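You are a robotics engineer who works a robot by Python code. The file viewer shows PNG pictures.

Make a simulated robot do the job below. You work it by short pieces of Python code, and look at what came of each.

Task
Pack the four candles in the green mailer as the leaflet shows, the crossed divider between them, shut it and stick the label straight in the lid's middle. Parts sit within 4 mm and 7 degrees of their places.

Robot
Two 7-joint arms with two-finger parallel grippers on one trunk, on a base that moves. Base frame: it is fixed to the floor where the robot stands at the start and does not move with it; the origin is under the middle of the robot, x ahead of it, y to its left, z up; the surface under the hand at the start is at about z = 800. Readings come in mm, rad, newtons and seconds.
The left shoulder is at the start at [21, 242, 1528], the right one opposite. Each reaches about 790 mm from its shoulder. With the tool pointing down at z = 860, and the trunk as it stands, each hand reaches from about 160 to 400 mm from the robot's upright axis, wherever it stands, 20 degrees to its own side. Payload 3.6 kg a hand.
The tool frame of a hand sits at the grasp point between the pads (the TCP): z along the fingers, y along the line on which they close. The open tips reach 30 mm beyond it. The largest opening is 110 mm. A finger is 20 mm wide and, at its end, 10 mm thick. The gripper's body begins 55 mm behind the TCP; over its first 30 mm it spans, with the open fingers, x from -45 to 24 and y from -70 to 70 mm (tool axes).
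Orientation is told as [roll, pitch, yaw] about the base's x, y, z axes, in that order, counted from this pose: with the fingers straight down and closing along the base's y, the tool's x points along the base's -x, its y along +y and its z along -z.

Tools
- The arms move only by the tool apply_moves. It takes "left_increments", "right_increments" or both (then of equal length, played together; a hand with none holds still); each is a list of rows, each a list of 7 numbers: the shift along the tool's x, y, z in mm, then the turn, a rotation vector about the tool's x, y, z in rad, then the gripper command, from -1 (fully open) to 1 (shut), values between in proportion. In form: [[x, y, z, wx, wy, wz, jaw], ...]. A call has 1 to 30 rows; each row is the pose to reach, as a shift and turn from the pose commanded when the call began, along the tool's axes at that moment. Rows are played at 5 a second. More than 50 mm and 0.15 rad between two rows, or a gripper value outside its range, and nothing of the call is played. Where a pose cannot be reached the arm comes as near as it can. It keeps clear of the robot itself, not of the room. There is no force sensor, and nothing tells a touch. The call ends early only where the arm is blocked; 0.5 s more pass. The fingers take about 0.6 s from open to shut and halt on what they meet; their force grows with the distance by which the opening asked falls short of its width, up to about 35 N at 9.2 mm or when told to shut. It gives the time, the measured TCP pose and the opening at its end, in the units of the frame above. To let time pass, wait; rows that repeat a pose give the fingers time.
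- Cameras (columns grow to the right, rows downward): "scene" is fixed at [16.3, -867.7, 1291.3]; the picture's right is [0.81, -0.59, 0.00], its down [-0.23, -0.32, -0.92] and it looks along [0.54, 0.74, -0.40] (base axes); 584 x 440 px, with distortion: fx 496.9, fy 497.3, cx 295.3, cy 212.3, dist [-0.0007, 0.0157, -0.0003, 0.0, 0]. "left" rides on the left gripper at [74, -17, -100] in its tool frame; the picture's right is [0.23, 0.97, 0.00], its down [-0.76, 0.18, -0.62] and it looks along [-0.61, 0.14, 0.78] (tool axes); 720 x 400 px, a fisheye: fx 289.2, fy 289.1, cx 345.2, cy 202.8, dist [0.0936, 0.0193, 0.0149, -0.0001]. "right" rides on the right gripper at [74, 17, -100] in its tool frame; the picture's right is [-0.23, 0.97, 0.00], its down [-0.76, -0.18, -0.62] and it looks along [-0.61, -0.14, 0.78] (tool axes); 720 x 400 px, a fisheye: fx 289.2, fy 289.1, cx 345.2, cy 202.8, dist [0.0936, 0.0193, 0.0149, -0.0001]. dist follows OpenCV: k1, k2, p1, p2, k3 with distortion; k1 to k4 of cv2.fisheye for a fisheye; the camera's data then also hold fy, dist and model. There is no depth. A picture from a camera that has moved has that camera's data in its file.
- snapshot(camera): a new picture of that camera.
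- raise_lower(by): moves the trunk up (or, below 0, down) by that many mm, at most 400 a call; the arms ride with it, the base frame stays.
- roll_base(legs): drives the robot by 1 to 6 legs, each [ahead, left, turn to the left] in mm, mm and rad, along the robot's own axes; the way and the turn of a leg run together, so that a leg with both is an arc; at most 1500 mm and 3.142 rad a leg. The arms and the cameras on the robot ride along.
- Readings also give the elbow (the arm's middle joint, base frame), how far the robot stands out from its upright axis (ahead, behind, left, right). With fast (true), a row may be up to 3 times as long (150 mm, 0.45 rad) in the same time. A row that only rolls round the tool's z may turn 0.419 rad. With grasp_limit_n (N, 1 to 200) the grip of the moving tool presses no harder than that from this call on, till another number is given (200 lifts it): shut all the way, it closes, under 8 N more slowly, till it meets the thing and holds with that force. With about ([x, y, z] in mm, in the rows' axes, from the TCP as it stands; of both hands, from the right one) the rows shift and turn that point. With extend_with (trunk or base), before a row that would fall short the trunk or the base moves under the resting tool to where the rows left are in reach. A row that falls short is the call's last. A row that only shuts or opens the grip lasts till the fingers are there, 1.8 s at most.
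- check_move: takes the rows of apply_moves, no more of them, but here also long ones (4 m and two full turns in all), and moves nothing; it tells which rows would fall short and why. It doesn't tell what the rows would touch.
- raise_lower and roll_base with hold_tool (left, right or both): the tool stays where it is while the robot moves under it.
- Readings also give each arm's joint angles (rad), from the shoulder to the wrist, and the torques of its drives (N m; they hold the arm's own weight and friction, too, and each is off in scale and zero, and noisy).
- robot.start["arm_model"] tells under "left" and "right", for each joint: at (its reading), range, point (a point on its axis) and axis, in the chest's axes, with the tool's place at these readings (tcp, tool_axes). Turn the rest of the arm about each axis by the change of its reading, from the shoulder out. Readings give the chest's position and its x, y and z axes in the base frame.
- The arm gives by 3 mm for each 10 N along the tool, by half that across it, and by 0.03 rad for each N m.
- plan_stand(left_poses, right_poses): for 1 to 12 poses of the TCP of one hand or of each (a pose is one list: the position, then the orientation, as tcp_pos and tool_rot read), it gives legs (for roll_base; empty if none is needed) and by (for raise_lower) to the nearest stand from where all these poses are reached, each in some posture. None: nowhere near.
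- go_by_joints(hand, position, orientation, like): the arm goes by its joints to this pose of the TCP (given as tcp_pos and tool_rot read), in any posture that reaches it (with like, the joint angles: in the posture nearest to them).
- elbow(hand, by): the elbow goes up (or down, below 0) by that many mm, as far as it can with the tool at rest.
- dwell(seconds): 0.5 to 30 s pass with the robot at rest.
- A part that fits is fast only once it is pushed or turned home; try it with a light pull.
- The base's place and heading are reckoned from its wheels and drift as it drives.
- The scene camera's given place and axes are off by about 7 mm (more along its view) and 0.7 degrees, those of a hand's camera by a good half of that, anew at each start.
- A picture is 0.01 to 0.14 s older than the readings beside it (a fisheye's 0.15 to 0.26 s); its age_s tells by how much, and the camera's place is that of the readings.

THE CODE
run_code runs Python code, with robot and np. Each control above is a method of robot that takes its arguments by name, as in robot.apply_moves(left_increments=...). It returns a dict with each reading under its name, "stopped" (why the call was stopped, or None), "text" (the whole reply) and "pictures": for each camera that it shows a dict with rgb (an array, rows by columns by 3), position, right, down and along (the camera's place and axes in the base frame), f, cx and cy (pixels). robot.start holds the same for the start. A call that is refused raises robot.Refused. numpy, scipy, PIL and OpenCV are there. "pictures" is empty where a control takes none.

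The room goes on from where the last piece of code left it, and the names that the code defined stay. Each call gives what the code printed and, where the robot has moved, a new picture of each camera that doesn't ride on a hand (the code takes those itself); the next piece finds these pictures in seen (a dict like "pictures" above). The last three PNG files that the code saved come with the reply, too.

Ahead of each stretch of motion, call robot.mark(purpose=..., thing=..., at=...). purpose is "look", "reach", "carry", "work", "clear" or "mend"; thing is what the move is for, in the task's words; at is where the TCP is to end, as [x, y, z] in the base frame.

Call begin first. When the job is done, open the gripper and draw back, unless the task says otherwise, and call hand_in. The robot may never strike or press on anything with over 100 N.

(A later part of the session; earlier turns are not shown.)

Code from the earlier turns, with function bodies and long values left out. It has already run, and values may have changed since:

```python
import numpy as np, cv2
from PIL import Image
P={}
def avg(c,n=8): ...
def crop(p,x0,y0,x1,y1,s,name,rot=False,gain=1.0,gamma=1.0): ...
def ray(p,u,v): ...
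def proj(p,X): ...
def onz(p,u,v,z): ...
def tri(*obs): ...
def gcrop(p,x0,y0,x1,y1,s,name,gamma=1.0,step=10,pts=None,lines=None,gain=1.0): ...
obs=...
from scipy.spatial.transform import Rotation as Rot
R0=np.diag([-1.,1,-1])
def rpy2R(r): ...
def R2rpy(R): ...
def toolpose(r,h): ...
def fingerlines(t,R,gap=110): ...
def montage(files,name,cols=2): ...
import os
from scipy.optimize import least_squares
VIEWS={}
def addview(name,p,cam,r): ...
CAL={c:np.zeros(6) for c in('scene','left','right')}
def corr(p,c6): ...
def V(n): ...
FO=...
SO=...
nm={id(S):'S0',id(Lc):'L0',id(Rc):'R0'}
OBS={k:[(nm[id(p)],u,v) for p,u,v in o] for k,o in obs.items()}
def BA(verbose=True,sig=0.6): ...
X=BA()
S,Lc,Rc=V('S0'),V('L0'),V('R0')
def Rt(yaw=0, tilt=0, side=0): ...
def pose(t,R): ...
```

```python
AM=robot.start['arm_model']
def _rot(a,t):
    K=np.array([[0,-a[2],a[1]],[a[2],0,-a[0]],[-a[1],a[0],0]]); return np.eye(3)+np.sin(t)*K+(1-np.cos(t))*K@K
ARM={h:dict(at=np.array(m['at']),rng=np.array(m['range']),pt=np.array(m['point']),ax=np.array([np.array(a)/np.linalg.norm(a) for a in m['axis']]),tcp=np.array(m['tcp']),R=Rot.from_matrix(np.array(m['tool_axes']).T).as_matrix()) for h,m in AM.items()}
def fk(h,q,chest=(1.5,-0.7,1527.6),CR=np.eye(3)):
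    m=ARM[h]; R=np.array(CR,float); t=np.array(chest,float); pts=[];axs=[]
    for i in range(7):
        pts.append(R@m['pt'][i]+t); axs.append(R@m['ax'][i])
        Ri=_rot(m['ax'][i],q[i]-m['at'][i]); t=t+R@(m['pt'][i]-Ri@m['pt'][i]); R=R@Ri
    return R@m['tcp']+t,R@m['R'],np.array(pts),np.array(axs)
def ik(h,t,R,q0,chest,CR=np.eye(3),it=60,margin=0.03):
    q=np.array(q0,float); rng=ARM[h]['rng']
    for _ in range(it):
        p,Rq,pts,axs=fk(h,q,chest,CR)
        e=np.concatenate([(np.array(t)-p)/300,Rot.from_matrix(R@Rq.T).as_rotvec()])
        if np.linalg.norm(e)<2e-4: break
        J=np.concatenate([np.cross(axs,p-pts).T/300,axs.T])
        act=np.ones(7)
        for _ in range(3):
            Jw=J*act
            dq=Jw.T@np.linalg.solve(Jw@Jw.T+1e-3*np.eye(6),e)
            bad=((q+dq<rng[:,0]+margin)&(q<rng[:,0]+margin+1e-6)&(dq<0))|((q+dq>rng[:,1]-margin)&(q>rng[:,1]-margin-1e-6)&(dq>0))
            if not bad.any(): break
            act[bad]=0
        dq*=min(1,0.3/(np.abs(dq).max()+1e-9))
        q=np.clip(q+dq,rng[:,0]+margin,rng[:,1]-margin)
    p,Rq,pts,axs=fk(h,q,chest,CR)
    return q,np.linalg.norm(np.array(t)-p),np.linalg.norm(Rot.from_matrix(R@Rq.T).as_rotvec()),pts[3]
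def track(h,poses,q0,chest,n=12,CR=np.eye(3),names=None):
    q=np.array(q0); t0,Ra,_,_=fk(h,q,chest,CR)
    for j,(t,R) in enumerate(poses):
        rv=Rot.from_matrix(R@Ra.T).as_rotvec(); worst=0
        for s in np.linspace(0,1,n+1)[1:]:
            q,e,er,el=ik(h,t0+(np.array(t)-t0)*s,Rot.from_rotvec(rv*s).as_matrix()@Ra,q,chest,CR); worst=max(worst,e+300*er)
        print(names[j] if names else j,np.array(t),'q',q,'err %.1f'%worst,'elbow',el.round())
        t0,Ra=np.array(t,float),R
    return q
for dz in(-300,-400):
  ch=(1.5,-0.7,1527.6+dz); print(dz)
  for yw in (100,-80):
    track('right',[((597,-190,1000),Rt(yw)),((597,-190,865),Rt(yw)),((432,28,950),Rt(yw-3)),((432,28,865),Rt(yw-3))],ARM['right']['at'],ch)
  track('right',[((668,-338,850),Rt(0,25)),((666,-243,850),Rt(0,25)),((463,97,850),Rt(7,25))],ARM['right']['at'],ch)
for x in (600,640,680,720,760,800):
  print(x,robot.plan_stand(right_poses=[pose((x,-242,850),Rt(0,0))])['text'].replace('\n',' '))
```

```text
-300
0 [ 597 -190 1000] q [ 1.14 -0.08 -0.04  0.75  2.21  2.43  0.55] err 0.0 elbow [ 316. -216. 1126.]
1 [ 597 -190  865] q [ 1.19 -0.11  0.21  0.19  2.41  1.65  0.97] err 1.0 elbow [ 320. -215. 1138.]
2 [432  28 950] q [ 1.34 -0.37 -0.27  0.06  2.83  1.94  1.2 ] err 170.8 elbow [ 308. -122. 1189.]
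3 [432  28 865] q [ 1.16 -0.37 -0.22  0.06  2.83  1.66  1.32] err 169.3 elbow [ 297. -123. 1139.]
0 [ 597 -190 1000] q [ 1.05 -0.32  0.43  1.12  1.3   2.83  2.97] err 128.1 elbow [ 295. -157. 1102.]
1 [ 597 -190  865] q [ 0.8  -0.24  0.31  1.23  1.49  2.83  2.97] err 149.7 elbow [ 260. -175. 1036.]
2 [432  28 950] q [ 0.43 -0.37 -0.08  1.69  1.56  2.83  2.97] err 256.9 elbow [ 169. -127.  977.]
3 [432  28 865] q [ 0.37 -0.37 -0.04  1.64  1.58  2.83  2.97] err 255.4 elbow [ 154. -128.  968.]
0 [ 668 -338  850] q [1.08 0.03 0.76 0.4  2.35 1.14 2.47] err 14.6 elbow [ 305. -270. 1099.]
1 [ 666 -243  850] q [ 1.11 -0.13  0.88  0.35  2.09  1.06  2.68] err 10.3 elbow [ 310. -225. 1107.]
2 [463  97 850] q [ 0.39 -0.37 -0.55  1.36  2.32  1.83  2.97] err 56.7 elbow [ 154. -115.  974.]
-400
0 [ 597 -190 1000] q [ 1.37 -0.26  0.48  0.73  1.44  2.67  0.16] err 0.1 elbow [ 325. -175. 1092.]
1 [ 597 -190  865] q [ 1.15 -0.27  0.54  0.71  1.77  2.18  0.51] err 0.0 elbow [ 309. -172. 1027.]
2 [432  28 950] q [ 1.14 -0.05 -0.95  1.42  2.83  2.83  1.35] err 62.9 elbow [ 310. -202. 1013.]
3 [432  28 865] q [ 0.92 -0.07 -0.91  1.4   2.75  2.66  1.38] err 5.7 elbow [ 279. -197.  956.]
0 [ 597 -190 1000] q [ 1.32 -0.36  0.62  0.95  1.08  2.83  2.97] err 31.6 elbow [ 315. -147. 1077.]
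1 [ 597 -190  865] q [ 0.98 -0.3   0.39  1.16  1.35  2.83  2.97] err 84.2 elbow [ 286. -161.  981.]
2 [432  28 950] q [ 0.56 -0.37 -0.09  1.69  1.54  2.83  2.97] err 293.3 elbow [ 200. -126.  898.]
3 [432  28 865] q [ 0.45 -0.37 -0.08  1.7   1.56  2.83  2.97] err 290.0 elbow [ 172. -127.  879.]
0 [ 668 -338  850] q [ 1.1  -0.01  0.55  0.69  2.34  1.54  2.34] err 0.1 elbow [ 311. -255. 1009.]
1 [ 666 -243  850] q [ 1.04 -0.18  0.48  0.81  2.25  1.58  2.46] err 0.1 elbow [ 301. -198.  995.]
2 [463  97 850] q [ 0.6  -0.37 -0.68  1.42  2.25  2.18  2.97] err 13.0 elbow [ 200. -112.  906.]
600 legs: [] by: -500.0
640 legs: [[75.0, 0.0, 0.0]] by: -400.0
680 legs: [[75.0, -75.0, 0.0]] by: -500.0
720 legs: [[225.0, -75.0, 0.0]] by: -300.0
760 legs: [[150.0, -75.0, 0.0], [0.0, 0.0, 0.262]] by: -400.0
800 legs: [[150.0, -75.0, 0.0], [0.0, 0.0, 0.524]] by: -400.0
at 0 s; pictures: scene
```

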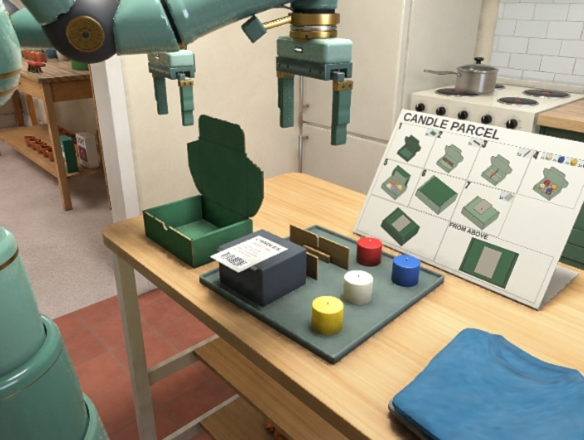

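```python
def jac(h,q,chest,CR):
    p,Rq,pts,axs=fk(h,q,chest,CR); return p,Rq,pts,np.concatenate([np.cross(axs,p-pts).T/300,axs.T])
def sweep(h,t,R,chest,CR=np.eye(3),branch=None,N=60):
    # all postures by swivel, analytic-ish
    m=ARM[h]; t=np.array(t,float); ch=np.array(chest,float)
    w_tool=m['R'].T@(m['pt'][5]-m['tcp']); W=CR.T@(t+R@w_tool-ch); Rg=CR.T@R@m['R'].T
    Sh=m['pt'][1]; d=np.linalg.norm(W-Sh)
    q4s=np.linspace(0.2,m['rng'][3,1],400)
    Ws=np.array([m['pt'][3]+_rot(m['ax'][3],a-m['at'][3])@(m['pt'][5]-m['pt'][3]) for a in q4s]); ds=np.linalg.norm(Ws-Sh,axis=1)
    if d>ds.max() or d<ds.min(): return []
    i0=ds.argmax(); q4=np.interp(-d,-ds[i0:],q4s[i0:]); R4=_rot(m['ax'][3],q4-m['at'][3])
    W0=m['pt'][3]+R4@(m['pt'][5]-m['pt'][3])-Sh; n=(W-Sh)/d; a=np.cross(W0/np.linalg.norm(W0),n)
    Ra=_rot(a/np.linalg.norm(a),np.arctan2(np.linalg.norm(a),W0@n/np.linalg.norm(W0)))
    def dec(Rm,a1,a2,a3):
        v=Rm@a3; A=a1@(a3-a2*(a2@a3)); B=a1@np.cross(a2,a3); C=a1@v-(a1@a2)*(a2@a3); r=np.hypot(A,B)
        if abs(C)>r: return []
        out=[]
        for s in(1,-1):
            t2=np.arctan2(B,A)+s*np.arccos(C/r); u=_rot(a2,t2)@a3
            up=u-a1*(a1@u); vp=v-a1*(a1@v); t1=np.arctan2(a1@np.cross(up,vp),up@vp)
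            R3=(_rot(a1,t1)@_rot(a2,t2)).T@Rm; t3=Rot.from_matrix(R3).as_rotvec()@a3
            out.append(np.array([t1,t2,t3]))
        return out
    wrap=lambda x:(x+np.pi)%(2*np.pi)-np.pi
    res=[]
    for ps in np.linspace(-np.pi,np.pi,N,endpoint=False):
        Rs=_rot(n,ps)@Ra
        for s in dec(Rs,*m['ax'][:3]):
            for w in dec((Rs@R4).T@Rg,*m['ax'][4:]):
                q=np.concatenate([wrap(s+m['at'][:3]),[q4],wrap(w+m['at'][4:])])
                mg=np.minimum(q-m['rng'][:,0],m['rng'][:,1]-q)
                if mg.min()>0 and (branch is None or np.sign(q[5])==branch):
                    res.append((q,mg.min(),CR@(Sh+Rs@(m['pt'][3]-Sh))+ch))
    return res
def report(h,name,t,R,chest,CR=np.eye(3)):
    s=''
    for b in((1,-1) if h=='right' else (-1,1)):
        r=sweep(h,t,R,chest,CR,b,72)
        if not r: s+=' | none'; continue
        best=max(r,key=lambda a:a[1]); ez=[a[2][2] for a in r]
        s+=' | m%.2f ez%d..%d q%s e%s'%(best[1],min(ez),max(ez),np.round(best[0],1),best[2].round())
    print(h[0],name,s)
BC=np.array([431.9,48.2]); BY=6.9
def B(u,v,z):
    c,s=np.cos(np.radians(BY)),np.sin(np.radians(BY)); return np.array([BC[0]+c*u-s*v,BC[1]+s*u+c*v,z])
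def toB(X):
    c,s=np.cos(np.radians(BY)),np.sin(np.radians(BY)); d=np.array(X[:2])-BC; return np.array([c*d[0]+s*d[1],-s*d[0]+c*d[1],X[2]])
def Rzx(z,x):
    z=np.array(z,float); z/=np.linalg.norm(z); x=np.array(x,float); x-=z*(x@z); x/=np.linalg.norm(x); return np.array([x,np.cross(z,x),z]).T
c20,s20=np.cos(np.radians(18)),np.sin(np.radians(18))
plist=[('right','longpick',(592,-173,862),Rt(100,10)),('right','longup',(592,-173,950),Rt(100,10)),('right','longover',B(0,-5,950),Rt(97,10)),('right','longplace',B(0,-5,858),Rt(97,10)),
('right','shortpick',(527,-195,862),Rt(100,10)),('right','hand',(400,-70,1030),Rzx((s20,c20,0),(-1,0,0))),('left','hand',(430,-20,1030),Rzx((s20,-c20,0),(-1,0,0))),
('left','shortover',B(22,0,930),Rt(7,18)),('left','shortplace',B(22,0,858),Rt(7,18)),
('right','blue',(656,-336,855),Rt(-8,22)),('right','red',(654,-243,855),Rt(0,22)),('right','BLover',B(25,42,925),Rt(7,22)),('right','BL',B(25,42,853),Rt(7,22)),('right','FLover',B(-45,42,925),Rt(7,22))]
for dx,yaw,dz in((0,0,-400),(0,0,-350),(70,0,-300),(0,12,-330)):
    print('==',dx,yaw,dz); CR=Rot.from_euler('z',yaw,degrees=True).as_matrix()
    for h,n,t,R in plist: report(h,n,t,R,(1.5+dx,-0.7,1527.6+dz),CR)
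```

```text
7.  321. 1065.] | m0.56 ez874..1258 q[ 1.7  0.3 -2.   1.7 -2.3  1.4 -1.9] e[ 327.  301. 1152.]
r blue  | m0.43 ez994..1142 q[1.1 0.  0.3 0.8 2.4 1.7 2.5] e[ 306. -260.  998.] | m0.73 ez994..1143 q[ 1.5  0.5 -1.8  0.8  1.9 -1.1  0.8] e[ 307. -367. 1096.]
r red  | m0.34 ez980..1151 q[ 1.  -0.   0.1  0.9  2.5  1.8  2.6] e[ 298. -234.  981.] | m0.81 ez980..1151 q[ 1.4  0.4 -1.6  0.9  1.7 -1.3  0.9] e[ 314. -340. 1077.]
r BLover  | m0.36 ez943..1281 q[ 1.6 -0.  -1.7  1.5 -2.4  1.7 -2.2] e[ 331. -199. 1132.] | m0.36 ez943..1281 q[ 1.5 -0.  -1.6  1.5  1.7 -1.8  2. ] e[ 330. -201. 1101.]
r BL  | m0.33 ez909..1223 q[ 1.5 -0.1 -1.8  1.4 -2.5  1.5 -2.1] e[ 329. -193. 1095.] | m0.35 ez909..1223 q[ 1.3 -0.  -1.6  1.4  1.5 -1.7  1.9] e[ 322. -198. 1051.]
r FLover  | m0.39 ez974..1314 q[ 1.6 -0.  -1.7  1.7 -2.5  1.7 -2. ] e[ 332. -210. 1144.] | m0.40 ez961..1314 q[ 1.5 -0.  -1.6  1.7  1.7 -1.9  2.2] e[ 332. -213. 1108.]
== 0 0 -350
r longpick  | m0.54 ez1055..1154 q[ 1.5  0.2 -2.   0.6 -1.5  1.5  1.3] e[ 329. -275. 1131.] | m0.54 ez1055..1154 q[ 1.4  0.2 -1.8  0.6  2.3 -1.5 -1. ] e[ 327. -278. 1122.]
r longup  | m0.70 ez1073..1222 q[ 1.5  0.3 -1.5  0.8 -2.   1.8  1.3] e[ 327. -306. 1154.] | m0.69 ez1073..1222 q[ 1.5  0.3 -1.4  0.8  2.2 -1.8 -0.7] e[ 326. -305. 1146.]
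r longover  | m0.55 ez994..1319 q[ 1.5  0.1 -1.6  1.4 -2.1  1.6  2.3] e[ 333. -259. 1151.] | m0.55 ez994..1306 q[ 1.5  0.1 -1.6  1.4  2.1 -1.6  0.1] e[ 333. -259. 1151.]
r longplace  | m0.52 ez948..1244 q[ 1.2  0.1 -1.5  1.4 -2.3  1.6  2.2] e[ 318. -251. 1077.] | m0.52 ez948..1244 q[ 1.2  0.1 -1.5  1.4  1.8 -1.6  0. ] e[ 318. -251. 1077.]
r shortpick  | m0.89 ez969..1218 q[ 1.4  0.5 -1.7  1.2 -1.9  1.5  1.6] e[ 297. -379. 1122.] | m0.93 ez969..1218 q[ 1.2  0.5 -1.3  1.2  1.9 -1.7 -0.6] e[ 285. -375. 1073.]
r hand  | m0.43 ez874..1228 q[ 1.6  0.9 -2.1  2.1  1.   0.5  1.5] e[ 224. -481. 1160.] | m0.43 ez874..1228 q[ 1.6  0.9 -2.1  2.1 -1.8 -0.5 -1.3] e[ 224. -481. 1160.]
l hand  | m0.58 ez884..1248 q[ 0.3  0.2 -0.4  1.9  1.6 -1.   1.1] e[151. 294. 898.] | m0.58 ez884..1248 q[ 0.6  0.5 -0.8  1.9 -1.7  0.6 -2.4] e[190. 371. 948.]
l shortover  | m0.76 ez933..1324 q[ 1.4  0.4 -1.6  1.8  1.7 -1.8  2.1] e[ 319.  322. 1126.] | m0.58 ez933..1324 q[ 1.7  0.3 -2.   1.8 -2.2  1.4 -1.9] e[ 325.  304. 1216.]
l shortplace  | m0.74 ez910..1262 q[ 1.2  0.3 -1.6  1.7  1.5 -1.8  2. ] e[ 306.  317. 1072.] | m0.52 ez910..1262 q[ 1.6  0.2 -2.1  1.7 -2.3  1.3 -1.8] e[ 330.  293. 1171.]
r blue  | m0.42 ez1040..1149 q[1.  0.  0.4 0.6 2.4 1.5 2.6] e[ 304. -261. 1044.] | m0.58 ez1040..1150 q[ 1.4  0.4 -2.   0.6  2.  -1.   0.7] e[ 313. -344. 1126.]
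r red  | m0.33 ez1023..1164 q[ 1.  -0.1  0.2  0.7  2.5  1.6  2.6] e[ 294. -228. 1025.] | m0.70 ez1023..1164 q[ 1.4  0.3 -1.8  0.7  1.8 -1.   0.8] e[ 319. -321. 1121.]
r BLover  | m0.35 ez967..1290 q[ 1.5 -0.1 -1.7  1.4 -2.5  1.6 -2.2] e[ 329. -197. 1146.] | m0.36 ez967..1290 q[ 1.4 -0.  -1.6  1.4  1.5 -1.8  1.9] e[ 325. -199. 1116.]
r BL  | m0.32 ez957..1231 q[ 1.4 -0.1 -1.8  1.3 -2.5  1.5 -2.1] e[ 322. -188. 1109.] | m0.34 ez944..1231 q[ 1.2 -0.1 -1.5  1.3  1.3 -1.7  1.8] e[ 305. -194. 1055.]
r FLover  | m0.37 ez933..1320 q[ 1.6 -0.  -1.8  1.7 -2.5  1.6 -1.9] e[ 332. -204. 1170.] | m0.40 ez933..1320 q[ 1.3  0.  -1.6  1.7  1.6 -2.   2.2] e[ 323. -213. 1099.]
== 70 0 -300
r longpick  | m0.87 ez1006..1236 q[ 1.3  0.5 -1.7  1.1 -1.9  1.4  1.6] e[ 369. -357. 1141.] | m0.87 ez1006..1236 q[ 1.2  0.5 -1.6  1.1  1.9 -1.5 -0.7] e[ 365. -358. 1130.]
r longup  | m0.89 ez1027..1296 q[ 1.5  0.5 -1.7  1.3 -1.9  1.5  1.7] e[ 371. -377. 1192.] | m0.90 ez1027..1296 q[ 1.2  0.5 -1.2  1.3  1.9 -1.9 -0.4] e[ 359. -369. 1127.]
r longover  | m0.53 ez991..1365 q[ 1.3  0.2 -1.6  1.7 -2.3  1.6  2.5] e[ 393. -275. 1151.] | m0.60 ez991..1365 q[ 1.3  0.2 -1.6  1.7  1.8 -1.6  0.3] e[ 393. -275. 1151.]
r longplace  | m0.51 ez954..1276 q[ 1.2  0.2 -1.7  1.6 -2.3  1.5  2.5] e[ 378. -267. 1104.] | m0.58 ez954..1276 q[ 1.1  0.2 -1.6  1.6  1.6 -1.5  0.2] e[ 370. -268. 1089.]
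r shortpick  | m0.84 ez962..1253 q[ 1.3  0.7 -1.7  1.5 -2.   1.3  1.8] e[ 338. -418. 1148.] | m1.00 ez962..1253 q[ 1.1  0.7 -1.5  1.5  1.8 -1.5 -0.5] e[ 326. -418. 1118.]
r hand  | m0.29 ez918..1232 q[ 1.4  1.  -2.2  2.2  1.2  0.6  1.1] e[ 282. -487. 1186.] | m0.29 ez914..1232 q[ 1.4  1.  -2.2  2.2 -1.6 -0.6 -1.7] e[ 282. -487. 1186.]
l hand  | m0.42 ez915..1247 q[ 0.   0.1 -0.3  2.1  1.6 -1.2  0.9] e[122. 255. 916.] | m0.42 ez915..1247 q[ 0.2  0.4 -0.6  2.1 -1.9  0.7 -2.6] e[167. 347. 943.]
l shortover  | m0.55 ez941..1363 q[ 0.9  0.3 -1.3  2.   1.5 -2.3  2.3] e[ 336.  321. 1050.] | m0.46 ez941..1363 q[ 1.7  0.3 -2.1  2.  -2.4  1.4 -1.6] e[ 398.  295. 1255.]
l shortplace  | m0.67 ez929..1282 q[ 0.6  0.3 -1.1  1.8  1.1 -2.2  2. ] e[277. 302. 983.] | m0.37 ez929..1282 q[ 1.5  0.2 -2.2  1.8 -2.5  1.3 -1.5] e[ 401.  282. 1203.]
r blue  | m0.45 ez998..1221 q[ 1.4  0.7 -2.   1.1 -2.   0.9 -2.6] e[ 350. -411. 1177.] | m1.09 ez998..1221 q[ 1.1  0.7 -1.4  1.1  1.4 -1.2  1. ] e[ 323. -418. 1112.]
r red  | m0.50 ez991..1226 q[ 1.4  0.5 -2.   1.2 -2.1  0.9 -2.5] e[ 368. -378. 1170.] | m0.97 ez991..1226 q[ 1.2  0.6 -1.6  1.2  1.4 -1.1  1.1] e[ 349. -386. 1125.]
r BLover  | m0.32 ez970..1315 q[ 1.5 -0.1 -1.9  1.6 -2.5  1.5 -1.9] e[ 398. -190. 1193.] | m0.38 ez970..1315 q[ 1.2 -0.  -1.6  1.6  1.4 -1.9  2.1] e[ 379. -205. 1111.]
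r BL  | m0.26 ez961..1247 q[ 1.3 -0.1 -2.   1.5 -2.6  1.4 -1.8] e[ 387. -179. 1149.] | m0.37 ez956..1247 q[ 1.  -0.  -1.6  1.5  1.1 -1.8  2. ] e[ 346. -202. 1050.]
r FLover  | m0.28 ez948..1318 q[ 1.6 -0.1 -2.   1.9 -2.6  1.6 -1.6] e[ 397. -178. 1211.] | m0.38 ez948..1318 q[ 1.  -0.  -1.6  1.9  1.4 -2.2  2.4] e[ 358. -208. 1067.]
== 0 12 -330
r longpick  | m0.95 ez999..1213 q[ 1.3  0.7 -1.6  1.1 -1.9  1.5  1.5] e[ 356. -343. 1128.] | m1.01 ez999..1213 q[ 1.1  0.6 -1.1  1.1  1.8 -1.7 -0.7] e[ 341. -336. 1077.]
r longup  | m0.93 ez1026..1275 q[ 1.5  0.7 -1.6  1.2 -1.9  1.6  1.6] e[ 356. -360. 1176.] | m0.86 ez1026..1275 q[ 1.2  0.7 -1.1  1.2  2.  -2.  -0.5] e[ 349. -352. 1115.]
r longover  | m0.62 ez994..1335 q[ 1.4  0.4 -1.5  1.7 -2.2  1.7  2.4] e[ 376. -273. 1138.] | m0.83 ez994..1335 q[ 1.4  0.4 -1.6  1.7  2.  -1.6  0.3] e[ 379. -273. 1156.]
r longplace  | m0.58 ez935..1261 q[ 1.2  0.4 -1.6  1.6 -2.3  1.5  2.4] e[ 365. -265. 1096.] | m0.80 ez935..1261 q[ 1.2  0.4 -1.6  1.6  1.7 -1.5  0.1] e[ 365. -265. 1096.]
r shortpick  | m0.88 ez949..1248 q[ 1.3  0.9 -1.6  1.5 -2.   1.4  1.8] e[ 323. -408. 1134.] | m1.05 ez949..1248 q[ 0.9  0.8 -1.   1.5  1.8 -1.8 -0.5] e[ 299. -398. 1061.]
r hand  | m0.29 ez885..1300 q[ 1.6  1.2 -2.2  2.2  1.1  0.6  1.3] e[ 258. -484. 1180.] | m0.29 ez885..1300 q[ 1.6  1.2 -2.2  2.2 -1.7 -0.6 -1.6] e[ 258. -484. 1180.]
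l hand  | m0.75 ez918..1257 q[ 0.8  0.3 -1.1  1.7  2.1 -0.5  0.6] e[170. 365. 992.] | m0.82 ez918..1257 q[ 1.2  0.4 -1.7  1.7  0.5  0.3  2.1] e[ 221.  399. 1099.]
l shortover  | m0.50 ez970..1319 q[ 1.3  0.1 -1.6  1.5  1.6 -1.8  1.9] e[ 269.  304. 1128.] | m0.48 ez970..1319 q[ 1.5  0.1 -1.8  1.5 -2.4  1.5 -2.2] e[ 277.  300. 1176.]
l shortplace  | m0.47 ez950..1257 q[ 1.2  0.1 -1.6  1.4  1.4 -1.7  1.8] e[ 254.  293. 1076.] | m0.42 ez950..1257 q[ 1.4  0.  -1.9  1.4 -2.4  1.3 -2. ] e[ 276.  284. 1147.]
r blue  | m0.48 ez992..1207 q[0.8 0.1 0.6 1.  2.4 1.7 2.4] e[ 313. -234.  999.] | m1.01 ez992..1207 q[ 1.2  0.9 -1.5  1.   1.5 -1.1  0.9] e[ 322. -404. 1121.]
r red  | m0.43 ez981..1214 q[0.7 0.  0.4 1.1 2.4 1.7 2.5] e[ 300. -204.  986.] | m1.09 ez981..1214 q[ 1.1  0.7 -1.4  1.1  1.4 -1.2  1. ] e[ 334. -373. 1101.]
r BLover  | m0.53 ez952..1324 q[ 1.7  0.1 -2.   1.6 -2.3  1.4 -1.8] e[ 379. -180. 1218.] | m0.61 ez952..1324 q[ 1.3  0.2 -1.6  1.6  1.5 -1.8  2.1] e[ 373. -204. 1119.]
r BL  | m0.47 ez936..1254 q[ 1.5  0.1 -2.1  1.5 -2.4  1.3 -1.7] e[ 376. -166. 1175.] | m0.58 ez934..1254 q[ 1.2  0.2 -1.6  1.5  1.3 -1.7  2. ] e[ 356. -201. 1071.]
r FLover  | m0.48 ez928..1351 q[ 1.8  0.1 -2.1  1.9 -2.3  1.4 -1.5] e[ 374. -168. 1243.] | m0.60 ez928..1351 q[ 1.1  0.2 -1.4  1.9  1.5 -2.2  2.4] e[ 351. -208. 1060.]
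at 0 s; pictures: none, as the robot has not moved
```

```python
from scipy.spatial.transform import Slerp
ST=dict(robot.start)
CMD={h:toolpose(ST,h) for h in('left','right')}; GAP={'left':110.,'right':110.}
def jaw(g): return float(np.clip(1-g/55.,-1,1))
def upd(r):
    for k,v in r.items():
        if k!='pictures': ST[k]=v
def meas(h): return toolpose(ST,h)
def show(hs=('left','right')):
    for h in hs:
        t,R=meas(h); ct,cR=CMD[h]
        print(h,'tcp',t,'B',toB(t),'rpy',np.degrees(ST[h+'_tool_rot']),'gap',ST[h+'_finger_gap'],'| err',t-ct,np.degrees(Rot.from_matrix(R@cR.T).as_rotvec()))
        print('   q',np.array(ST[h+'_joint angles']),'elbow',ST[h+'_elbow'],'tq',np.array(ST[h+'_joint torques']))
    print('t',ST['time'],'chest',ST['chest position'],'stopped',ST['stopped'])
def dense(h,wps,w=0.13):
    # wps: (t,R,gap,v) ; returns knots
    t,R=CMD[h]; g=GAP[h]; T=[0.];ts=[t];Rs=[R];gs=[g]
    for wp in wps:
        t2=t if wp[0] is None else np.array(wp[0],float); R2=R if wp[1] is None else wp[1]; g2=g if wp[2] is None else wp[2]; v=wp[3]
        ang=np.linalg.norm(Rot.from_matrix(R2@R.T).as_rotvec())
        d=max(np.linalg.norm(t2-t)/v,ang/w,wp[4] if len(wp)>4 else 0.05)
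        T.append(T[-1]+d); ts.append(t2);Rs.append(R2);gs.append(g2); t,R,g=t2,R2,g2
    return np.array(T),np.array(ts),Rs,np.array(gs,float)
def sample(kn,n=None,win=1.6):
    T,ts,Rs,gs=kn; tot=T[-1]+win
    if n is None: n=int(np.ceil(tot-1e-6))
    sl=Slerp(T,Rot.from_matrix(np.array(Rs))); out=[]
    for i in range(1,n+1):
        s=np.clip(i/n*tot-np.linspace(0,win,15),0,T[-1])
        out.append((np.array([np.interp(s,T,ts[:,k]).mean() for k in range(3)]),sl(s).mean().as_matrix(),float(np.interp(s,T,gs).mean())))
    return out
def torows(h,seq):
    t0,Ra=CMD[h]
    return [[float(x) for x in list(Ra.T@(t-t0))+list(Rot.from_matrix(Ra.T@R).as_rotvec())+[jaw(g)]] for t,R,g in seq]
def plan(left=None,right=None,win=1.6,w=0.13):
    kn={h:dense(h,wp,w) for h,wp in(('left',left),('right',right)) if wp}
    n=max(int(np.ceil(k[0][-1]+win-1e-6)) for k in kn.values())
    return {h:sample(k,n,win) for h,k in kn.items()}
def check(pl):
    n=len(next(iter(pl.values()))); st=int(np.ceil(n/30))
    r=robot.check_move(**{h+'_increments':torows(h,s[::-1][::st][::-1]) for h,s in pl.items()}); print(n,'rows:',r['text'])
def play(pl,**kw):
    n=len(next(iter(pl.values()))); k=int(np.ceil(n/30)); m=int(np.ceil(n/k)); r=None
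    for i in range(0,n,m):
        part={h:s[i:i+m] for h,s in pl.items()}
        r=robot.apply_moves(**{h+'_increments':torows(h,s) for h,s in part.items()},**kw); upd(r)
        bad=r['stopped'] is not None
        for h,s in part.items():
            CMD[h]=(s[-1][0],s[-1][1]); GAP[h]=s[-1][2]
            if np.linalg.norm(meas(h)[0]-CMD[h][0])>6: bad=True
        if bad:
            print('!!',r['text'])
            for h in part: CMD[h]=meas(h)
            break
    return r
def go(left=None,right=None,win=1.6,w=0.13,**kw):
    pl=plan(left,right,win,w); r=play(pl,**kw); show(list(pl)); return r
def snap(name,cam,n=4):
    p=avg(cam,n); addview(name,p,cam,ST); return V(name)
def mark(p,thing,at): robot.mark(purpose=p,thing=thing,at=[float(x) for x in at])
DZ=-360
RLh=Rzx((s20,-c20,0),(-1,0,0))
pl=plan(left=[((395,210,1010-DZ),RLh,40,40)]); check(pl)
ch=(1.5,-0.7,1527.6+DZ)
for n,t,R in [('pre',(593.6,-170,930),Rt(99.85,0)),('pick',(593.6,-170,862),Rt(99.85,0)),('over',B(0,0,950),Rt(96.9,0)),('place',B(0,0,858),Rt(96.9,0))]: report('right',n,t,R,ch)
report('left','wait',(395,210,1010),RLh,ch)
q1=np.array([1.45,0.3,-1.5,0.8,2.2,-1.8,-0.7]); q1,e,er,el=ik('right',(593.6,-170,945-DZ),Rt(99.85,0),q1,(1.5,-0.7,1527.6)); print(q1,e,el)
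for s in np.linspace(0,1,9): print(fk('right',ARM['right']['at']*(1-s)+q1*s)[0],end=' ')
```

```text
14 rows: every row is in reach
r pre  | m0.64 ez1059..1212 q[ 1.5  0.2 -1.6  0.8 -2.1  1.8  1.4] e[ 330. -287. 1145.] | m0.64 ez1059..1207 q[ 1.5  0.2 -1.6  0.8  2.1 -1.8 -0.7] e[ 330. -287. 1145.]
r pick  | m0.58 ez1044..1159 q[ 1.4  0.2 -1.6  0.6 -2.1  1.7  1.4] e[ 327. -269. 1108.] | m0.58 ez1044..1159 q[ 1.4  0.2 -1.6  0.6  2.  -1.7 -0.8] e[ 327. -269. 1108.]
r over  | m0.44 ez1030..1309 q[ 1.5  0.  -1.6  1.4 -2.3  1.9  2.2] e[ 333. -224. 1144.] | m0.44 ez1030..1298 q[ 1.5  0.  -1.6  1.4  2.1 -1.9  0.2] e[ 333. -224. 1144.]
r place  | m0.41 ez954..1237 q[ 1.3  0.  -1.6  1.3 -2.4  1.8  2.2] e[ 322. -217. 1084.] | m0.41 ez954..1237 q[ 1.3  0.  -1.6  1.3  1.9 -1.8  0.1] e[ 322. -217. 1084.]
l wait  | m0.54 ez869..1285 q[ 0.1  0.3  0.3  2.   2.3 -1.8  1.1] e[ 85. 337. 877.] | m0.55 ez870..1285 q[ 1.   1.3 -1.5  2.  -0.   0.8  2.3] e[ 111.  537. 1117.]
[ 1.51  0.24 -1.57  0.77  2.12 -1.84 -0.63] 0.0447287970917899 [ 330.25 -289.32 1509.9 ]
[ 456.5 -315.  1144.4] [ 558.01 -345.   1227.91] [ 656.4  -313.36 1355.97] [ 711.6  -210.31 1477.43] [ 711.12  -72.48 1535.09] [ 674.5    36.25 1504.98] [ 633.57   59.99 1414.61] [ 607.63  -18.61 1327.44] [ 593.56 -170.   1305.  ]
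at 0 s; pictures: scene
```

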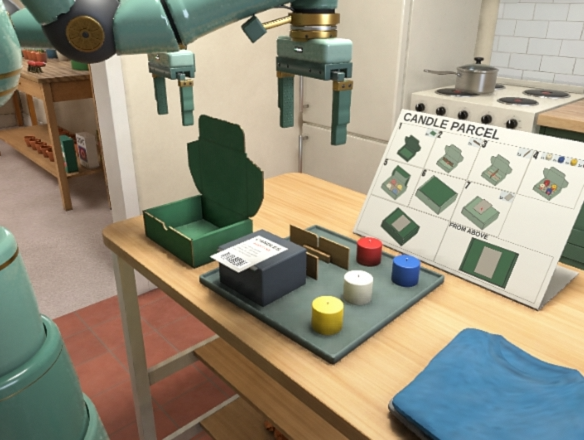

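```python
mark('reach','short divider (wait for the hand-over)',(395,210,1010-DZ))
play(pl); show(['left'])
mark('reach','long divider',(593.6,-170,945-DZ))
tgt=(np.array([593.6,-170,945-DZ]),Rt(99.85,0))
try:
    r=robot.go_by_joints(hand='right',position=[float(x) for x in tgt[0]],orientation=[float(x) for x in R2rpy(tgt[1])],like=[float(x) for x in q1]); upd(r); CMD['right']=tgt; print(r['text'][:300])
except robot.Refused as e: print('refused',e)
show()
```

```text
left tcp [ 396.7  208.9 1369.5] B [ -15.64  163.76 1369.5 ] rpy [-89.95   0.    17.76] gap 39.7 | err [ 1.7 -1.1 -0.5] [ 0.04  0.01 -0.24]
   q [ 0.21  0.08  0.44  1.96  2.34 -2.09  1.32] elbow [109.7, 277.9, 1231.7] tq [ 8.24  3.44  0.9   5.07  0.8   0.92 -0.06]
t 3.5 chest [1.5, -0.7, 1527.7] stopped None
time: 8.7
left_tcp_pos: [396.9, 209.2, 1369.4]
left_tool_rot: [-1.57, 0.0, 0.31]
left_finger_gap: 39.7
left_joint angles: [0.209, 0.077, 0.44, 1.953, 2.344, -2.093, 1.321]
left_joint torques: [7.8, 3.41, 0.51, 5.29, 0.73, 0.9, 0.0]
left_elbow: [109.2, 278.1, 1228.2]
right_tcp_pos: [594.2, -169.5, 13
left tcp [ 396.9  209.2 1369.4] B [ -15.4   164.04 1369.4 ] rpy [-89.95   0.    17.76] gap 39.7 | err [ 1.9 -0.8 -0.6] [ 0.04  0.01 -0.24]
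   q [ 0.21  0.08  0.44  1.95  2.34 -2.09  1.32] elbow [109.2, 278.1, 1228.2] tq [7.8  3.41 0.51 5.29 0.73 0.9  0.  ]
right tcp [ 594.2 -169.5 1304.4] B [ 134.97 -235.62 1304.4 ] rpy [ -0.06   0.06 100.04] gap 110.1 | err [ 0.6  0.5 -0.6] [-0.05 -0.07  0.19]
   q [ 1.49  0.25 -1.5   0.78  2.08 -1.87 -0.62] elbow [331.7, -287.4, 1508.1] tq [19.47  0.44  4.7   0.89 -0.08 -0.09 -0.07]
t 8.7 chest [0.7, -0.1, 1529.3] stopped None
at 9 s; pictures: scene
```

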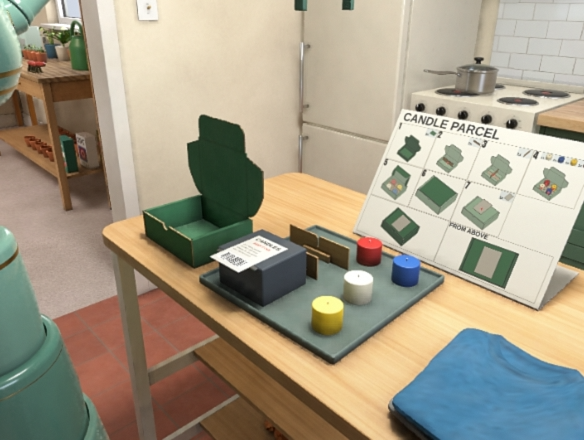

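```python
def mount(n):
    v=VIEWS[n]; t,R,g=v['tools'][v['cam']]; p=v['p']
    return R.T@(p['position']-t), R.T@p['along'], R.T@p['right']
R1=snap('R1','right'); L1=snap('L1','left')
for n in('L0','L1','R0','R1'): print(n,*[np.round(a,4).tolist() for a in mount(n)])
mark('reach','long divider',(593.6,-170,945))
r=robot.raise_lower(by=DZ); upd(r)
for h in CMD: CMD[h]=(CMD[h][0]+[0,0,DZ],CMD[h][1])
show(); print(ST['chest axes'],ST['robot x, y, heading'])
R2=snap('R2','right'); L2=snap('L2','left'); S2=snap('S2','scene')
for n in('L2','R2'): print(n,*[np.round(a,4).tolist() for a in mount(n)])
def full(p,name,s=2,gamma=0.8,**kw): gcrop(p,0,0,p['rgb'].shape[1],p['rgb'].shape[0],s,name,gamma=gamma,step=kw.pop('step',40),**kw)
full(R1,'a.png'); full(R2,'b.png'); full(L2,'c.png')
```

```text
L0 [73.4389, -19.053, -99.3735] [-0.6059, 0.141, 0.7829] [0.2249, 0.9744, -0.0014]
L1 [73.871, -18.121, -99.1761] [-0.6065, 0.1414, 0.7824] [0.2276, 0.9737, 0.0005]
R0 [75.7182, 17.0234, -101.0414] [-0.6069, -0.1393, 0.7824] [-0.2255, 0.9742, -0.0016]
R1 [71.2199, 19.8013, -100.1487] [-0.6061, -0.1419, 0.7825] [-0.2298, 0.9732, -0.0015]
left tcp [ 395.7  209.3 1009.9] B [ -16.58  164.28 1009.9 ] rpy [-89.73  -0.06  17.82] gap 39.7 | err [ 0.7 -0.7 -0.1] [ 0.28  0.03 -0.18]
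   q [-0.02  0.74  0.14  2.16  2.46 -1.16  0.72] elbow [65.3, 454.0, 936.6] tq [ 3.74  6.8   4.82  4.21  0.76  0.55 -0.04]
right tcp [ 594.2 -170.1  944.7] B [ 134.9  -236.22  944.7 ] rpy [-0.06  0.17 99.92] gap 110.1 | err [ 0.6 -0.1 -0.3] [-0.16 -0.09  0.07]
   q [ 1.5   0.43 -1.25  1.25  2.02 -2.12 -0.25] elbow [365.6, -346.2, 1102.5] tq [17.22 -0.56  6.05  2.34 -0.13 -0.1  -0.05]
t 13.8 chest [60.1, 0.8, 1168.2] stopped None
[[0.9862, 0.0, -0.1653], [0.0, 1.0, -0.0001], [0.1653, 0.0001, 0.9862]] [-2.7, 0.3, 0.002]
L2 [73.3459, -17.4958, -99.6096] [-0.6062, 0.1417, 0.7826] [0.228, 0.9737, 0.0005]
R2 [71.7187, 18.7881, -101.8041] [-0.6066, -0.1422, 0.7822] [-0.2275, 0.9738, 0.0006]
at 14 s; pictures: scene, a.png, b.png, c.png
```

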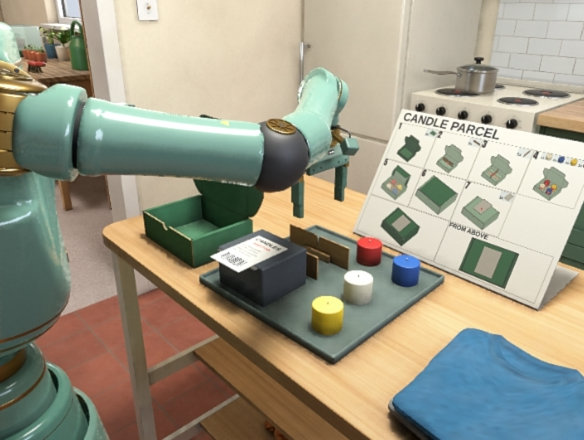

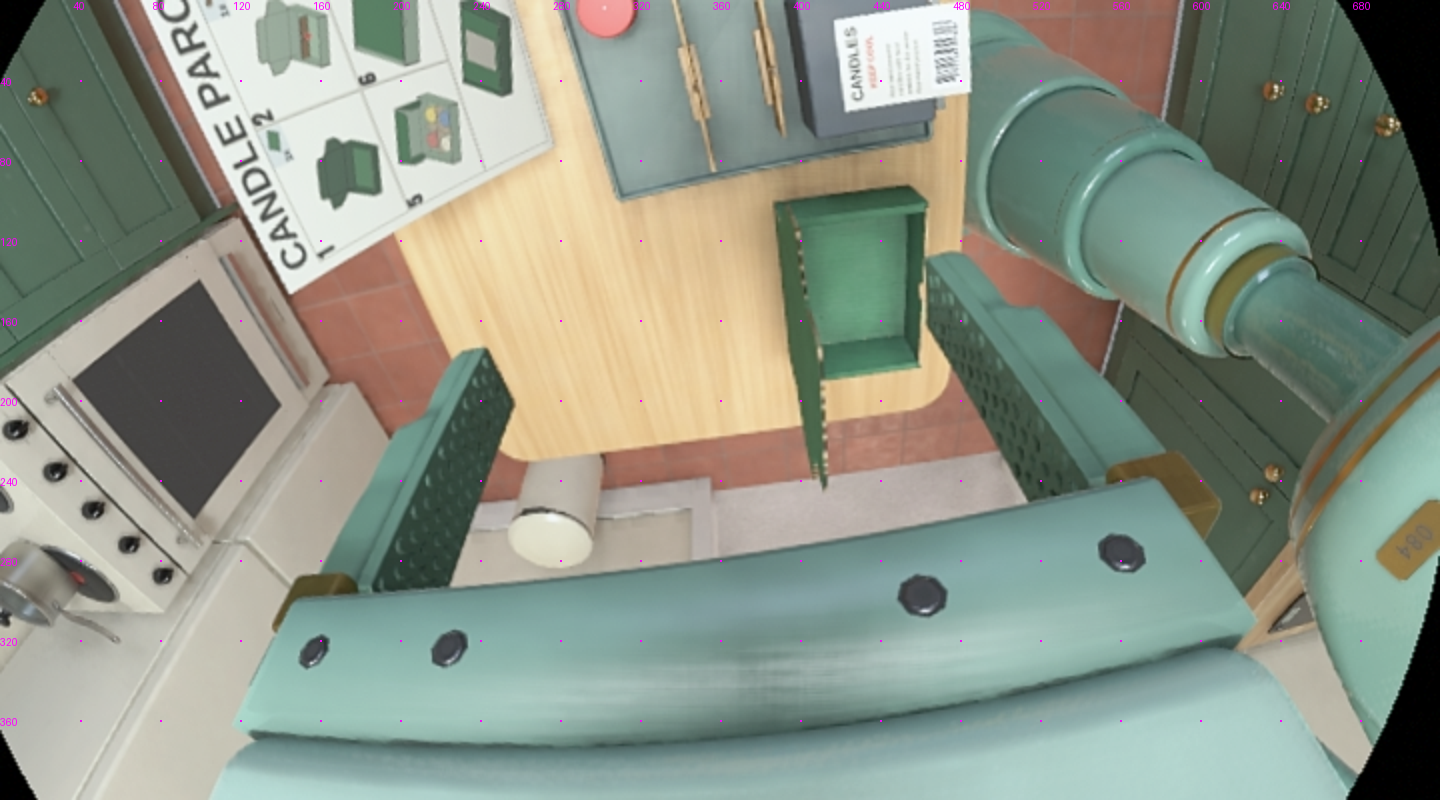

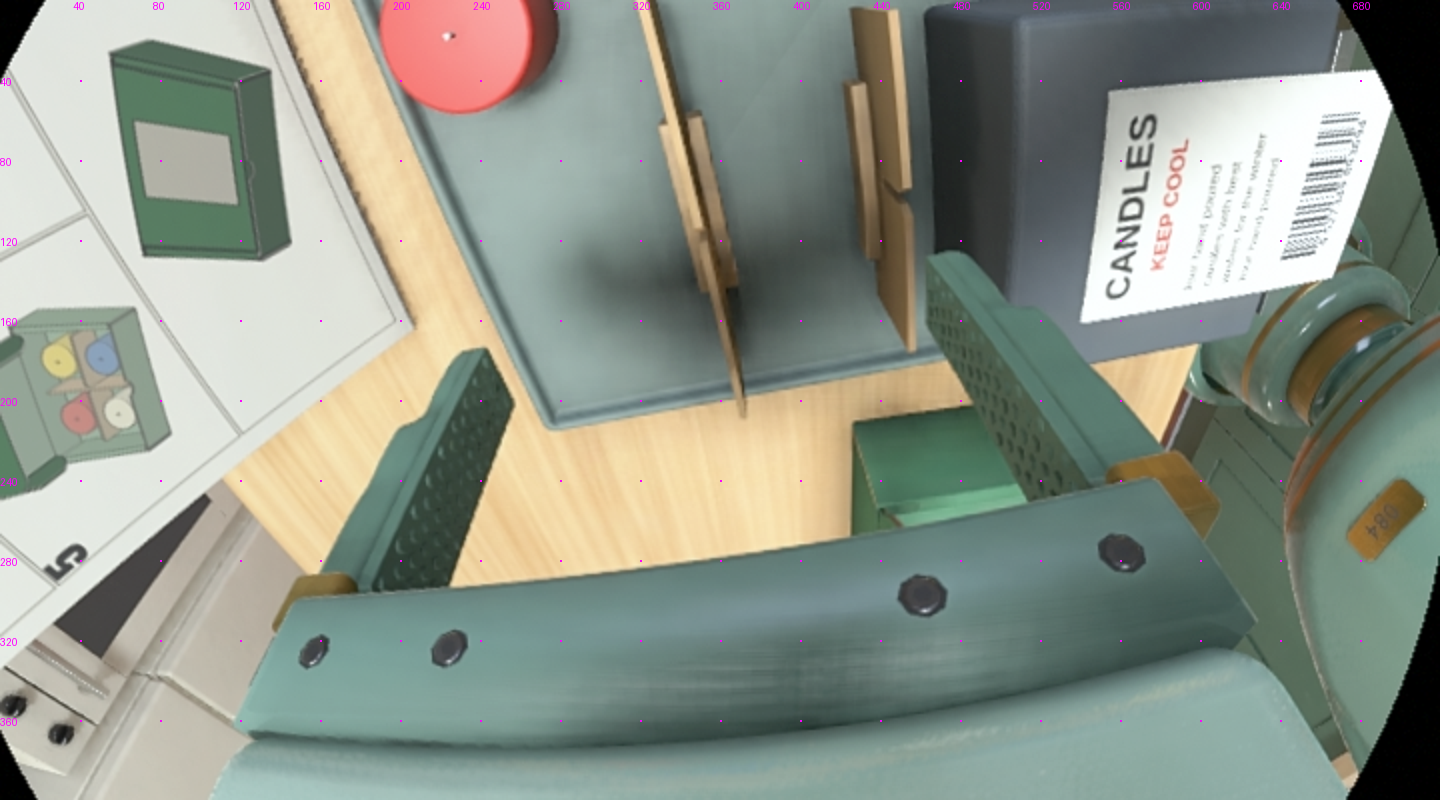

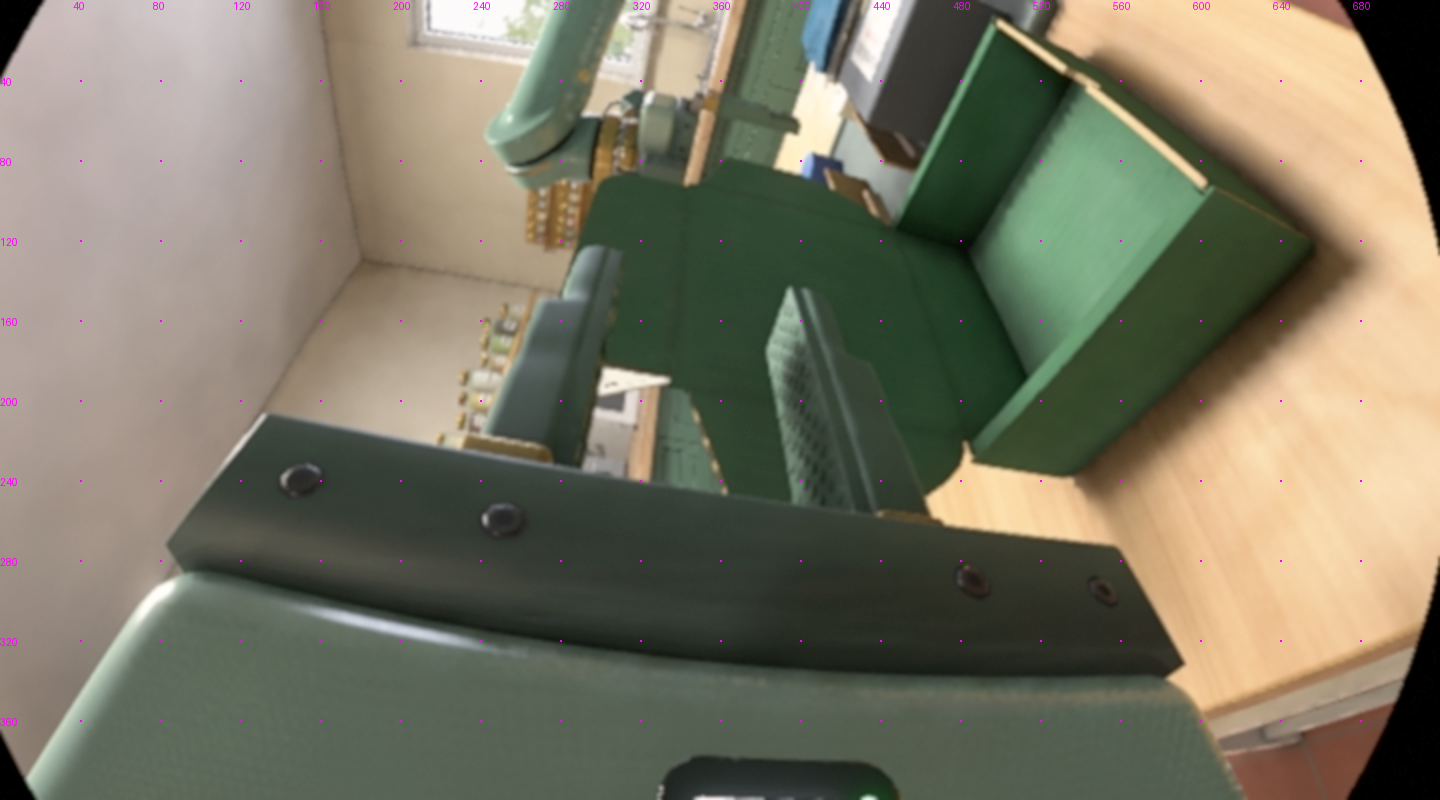

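```python
gcrop(R2,300,0,480,215,6,'a.png',gamma=0.8,pts=[X[k] for k in('long L top','short L top','short R top','long R top')])
gcrop(L2,430,0,670,250,5,'b.png',gamma=0.6,pts=[X[k] for k in X if k.startswith('box')])
gcrop(R1,280,0,490,250,5,'c.png',gamma=0.7,pts=list(X.values()))
```

```text
at 14 s; pictures: a.png, b.png, c.png
```

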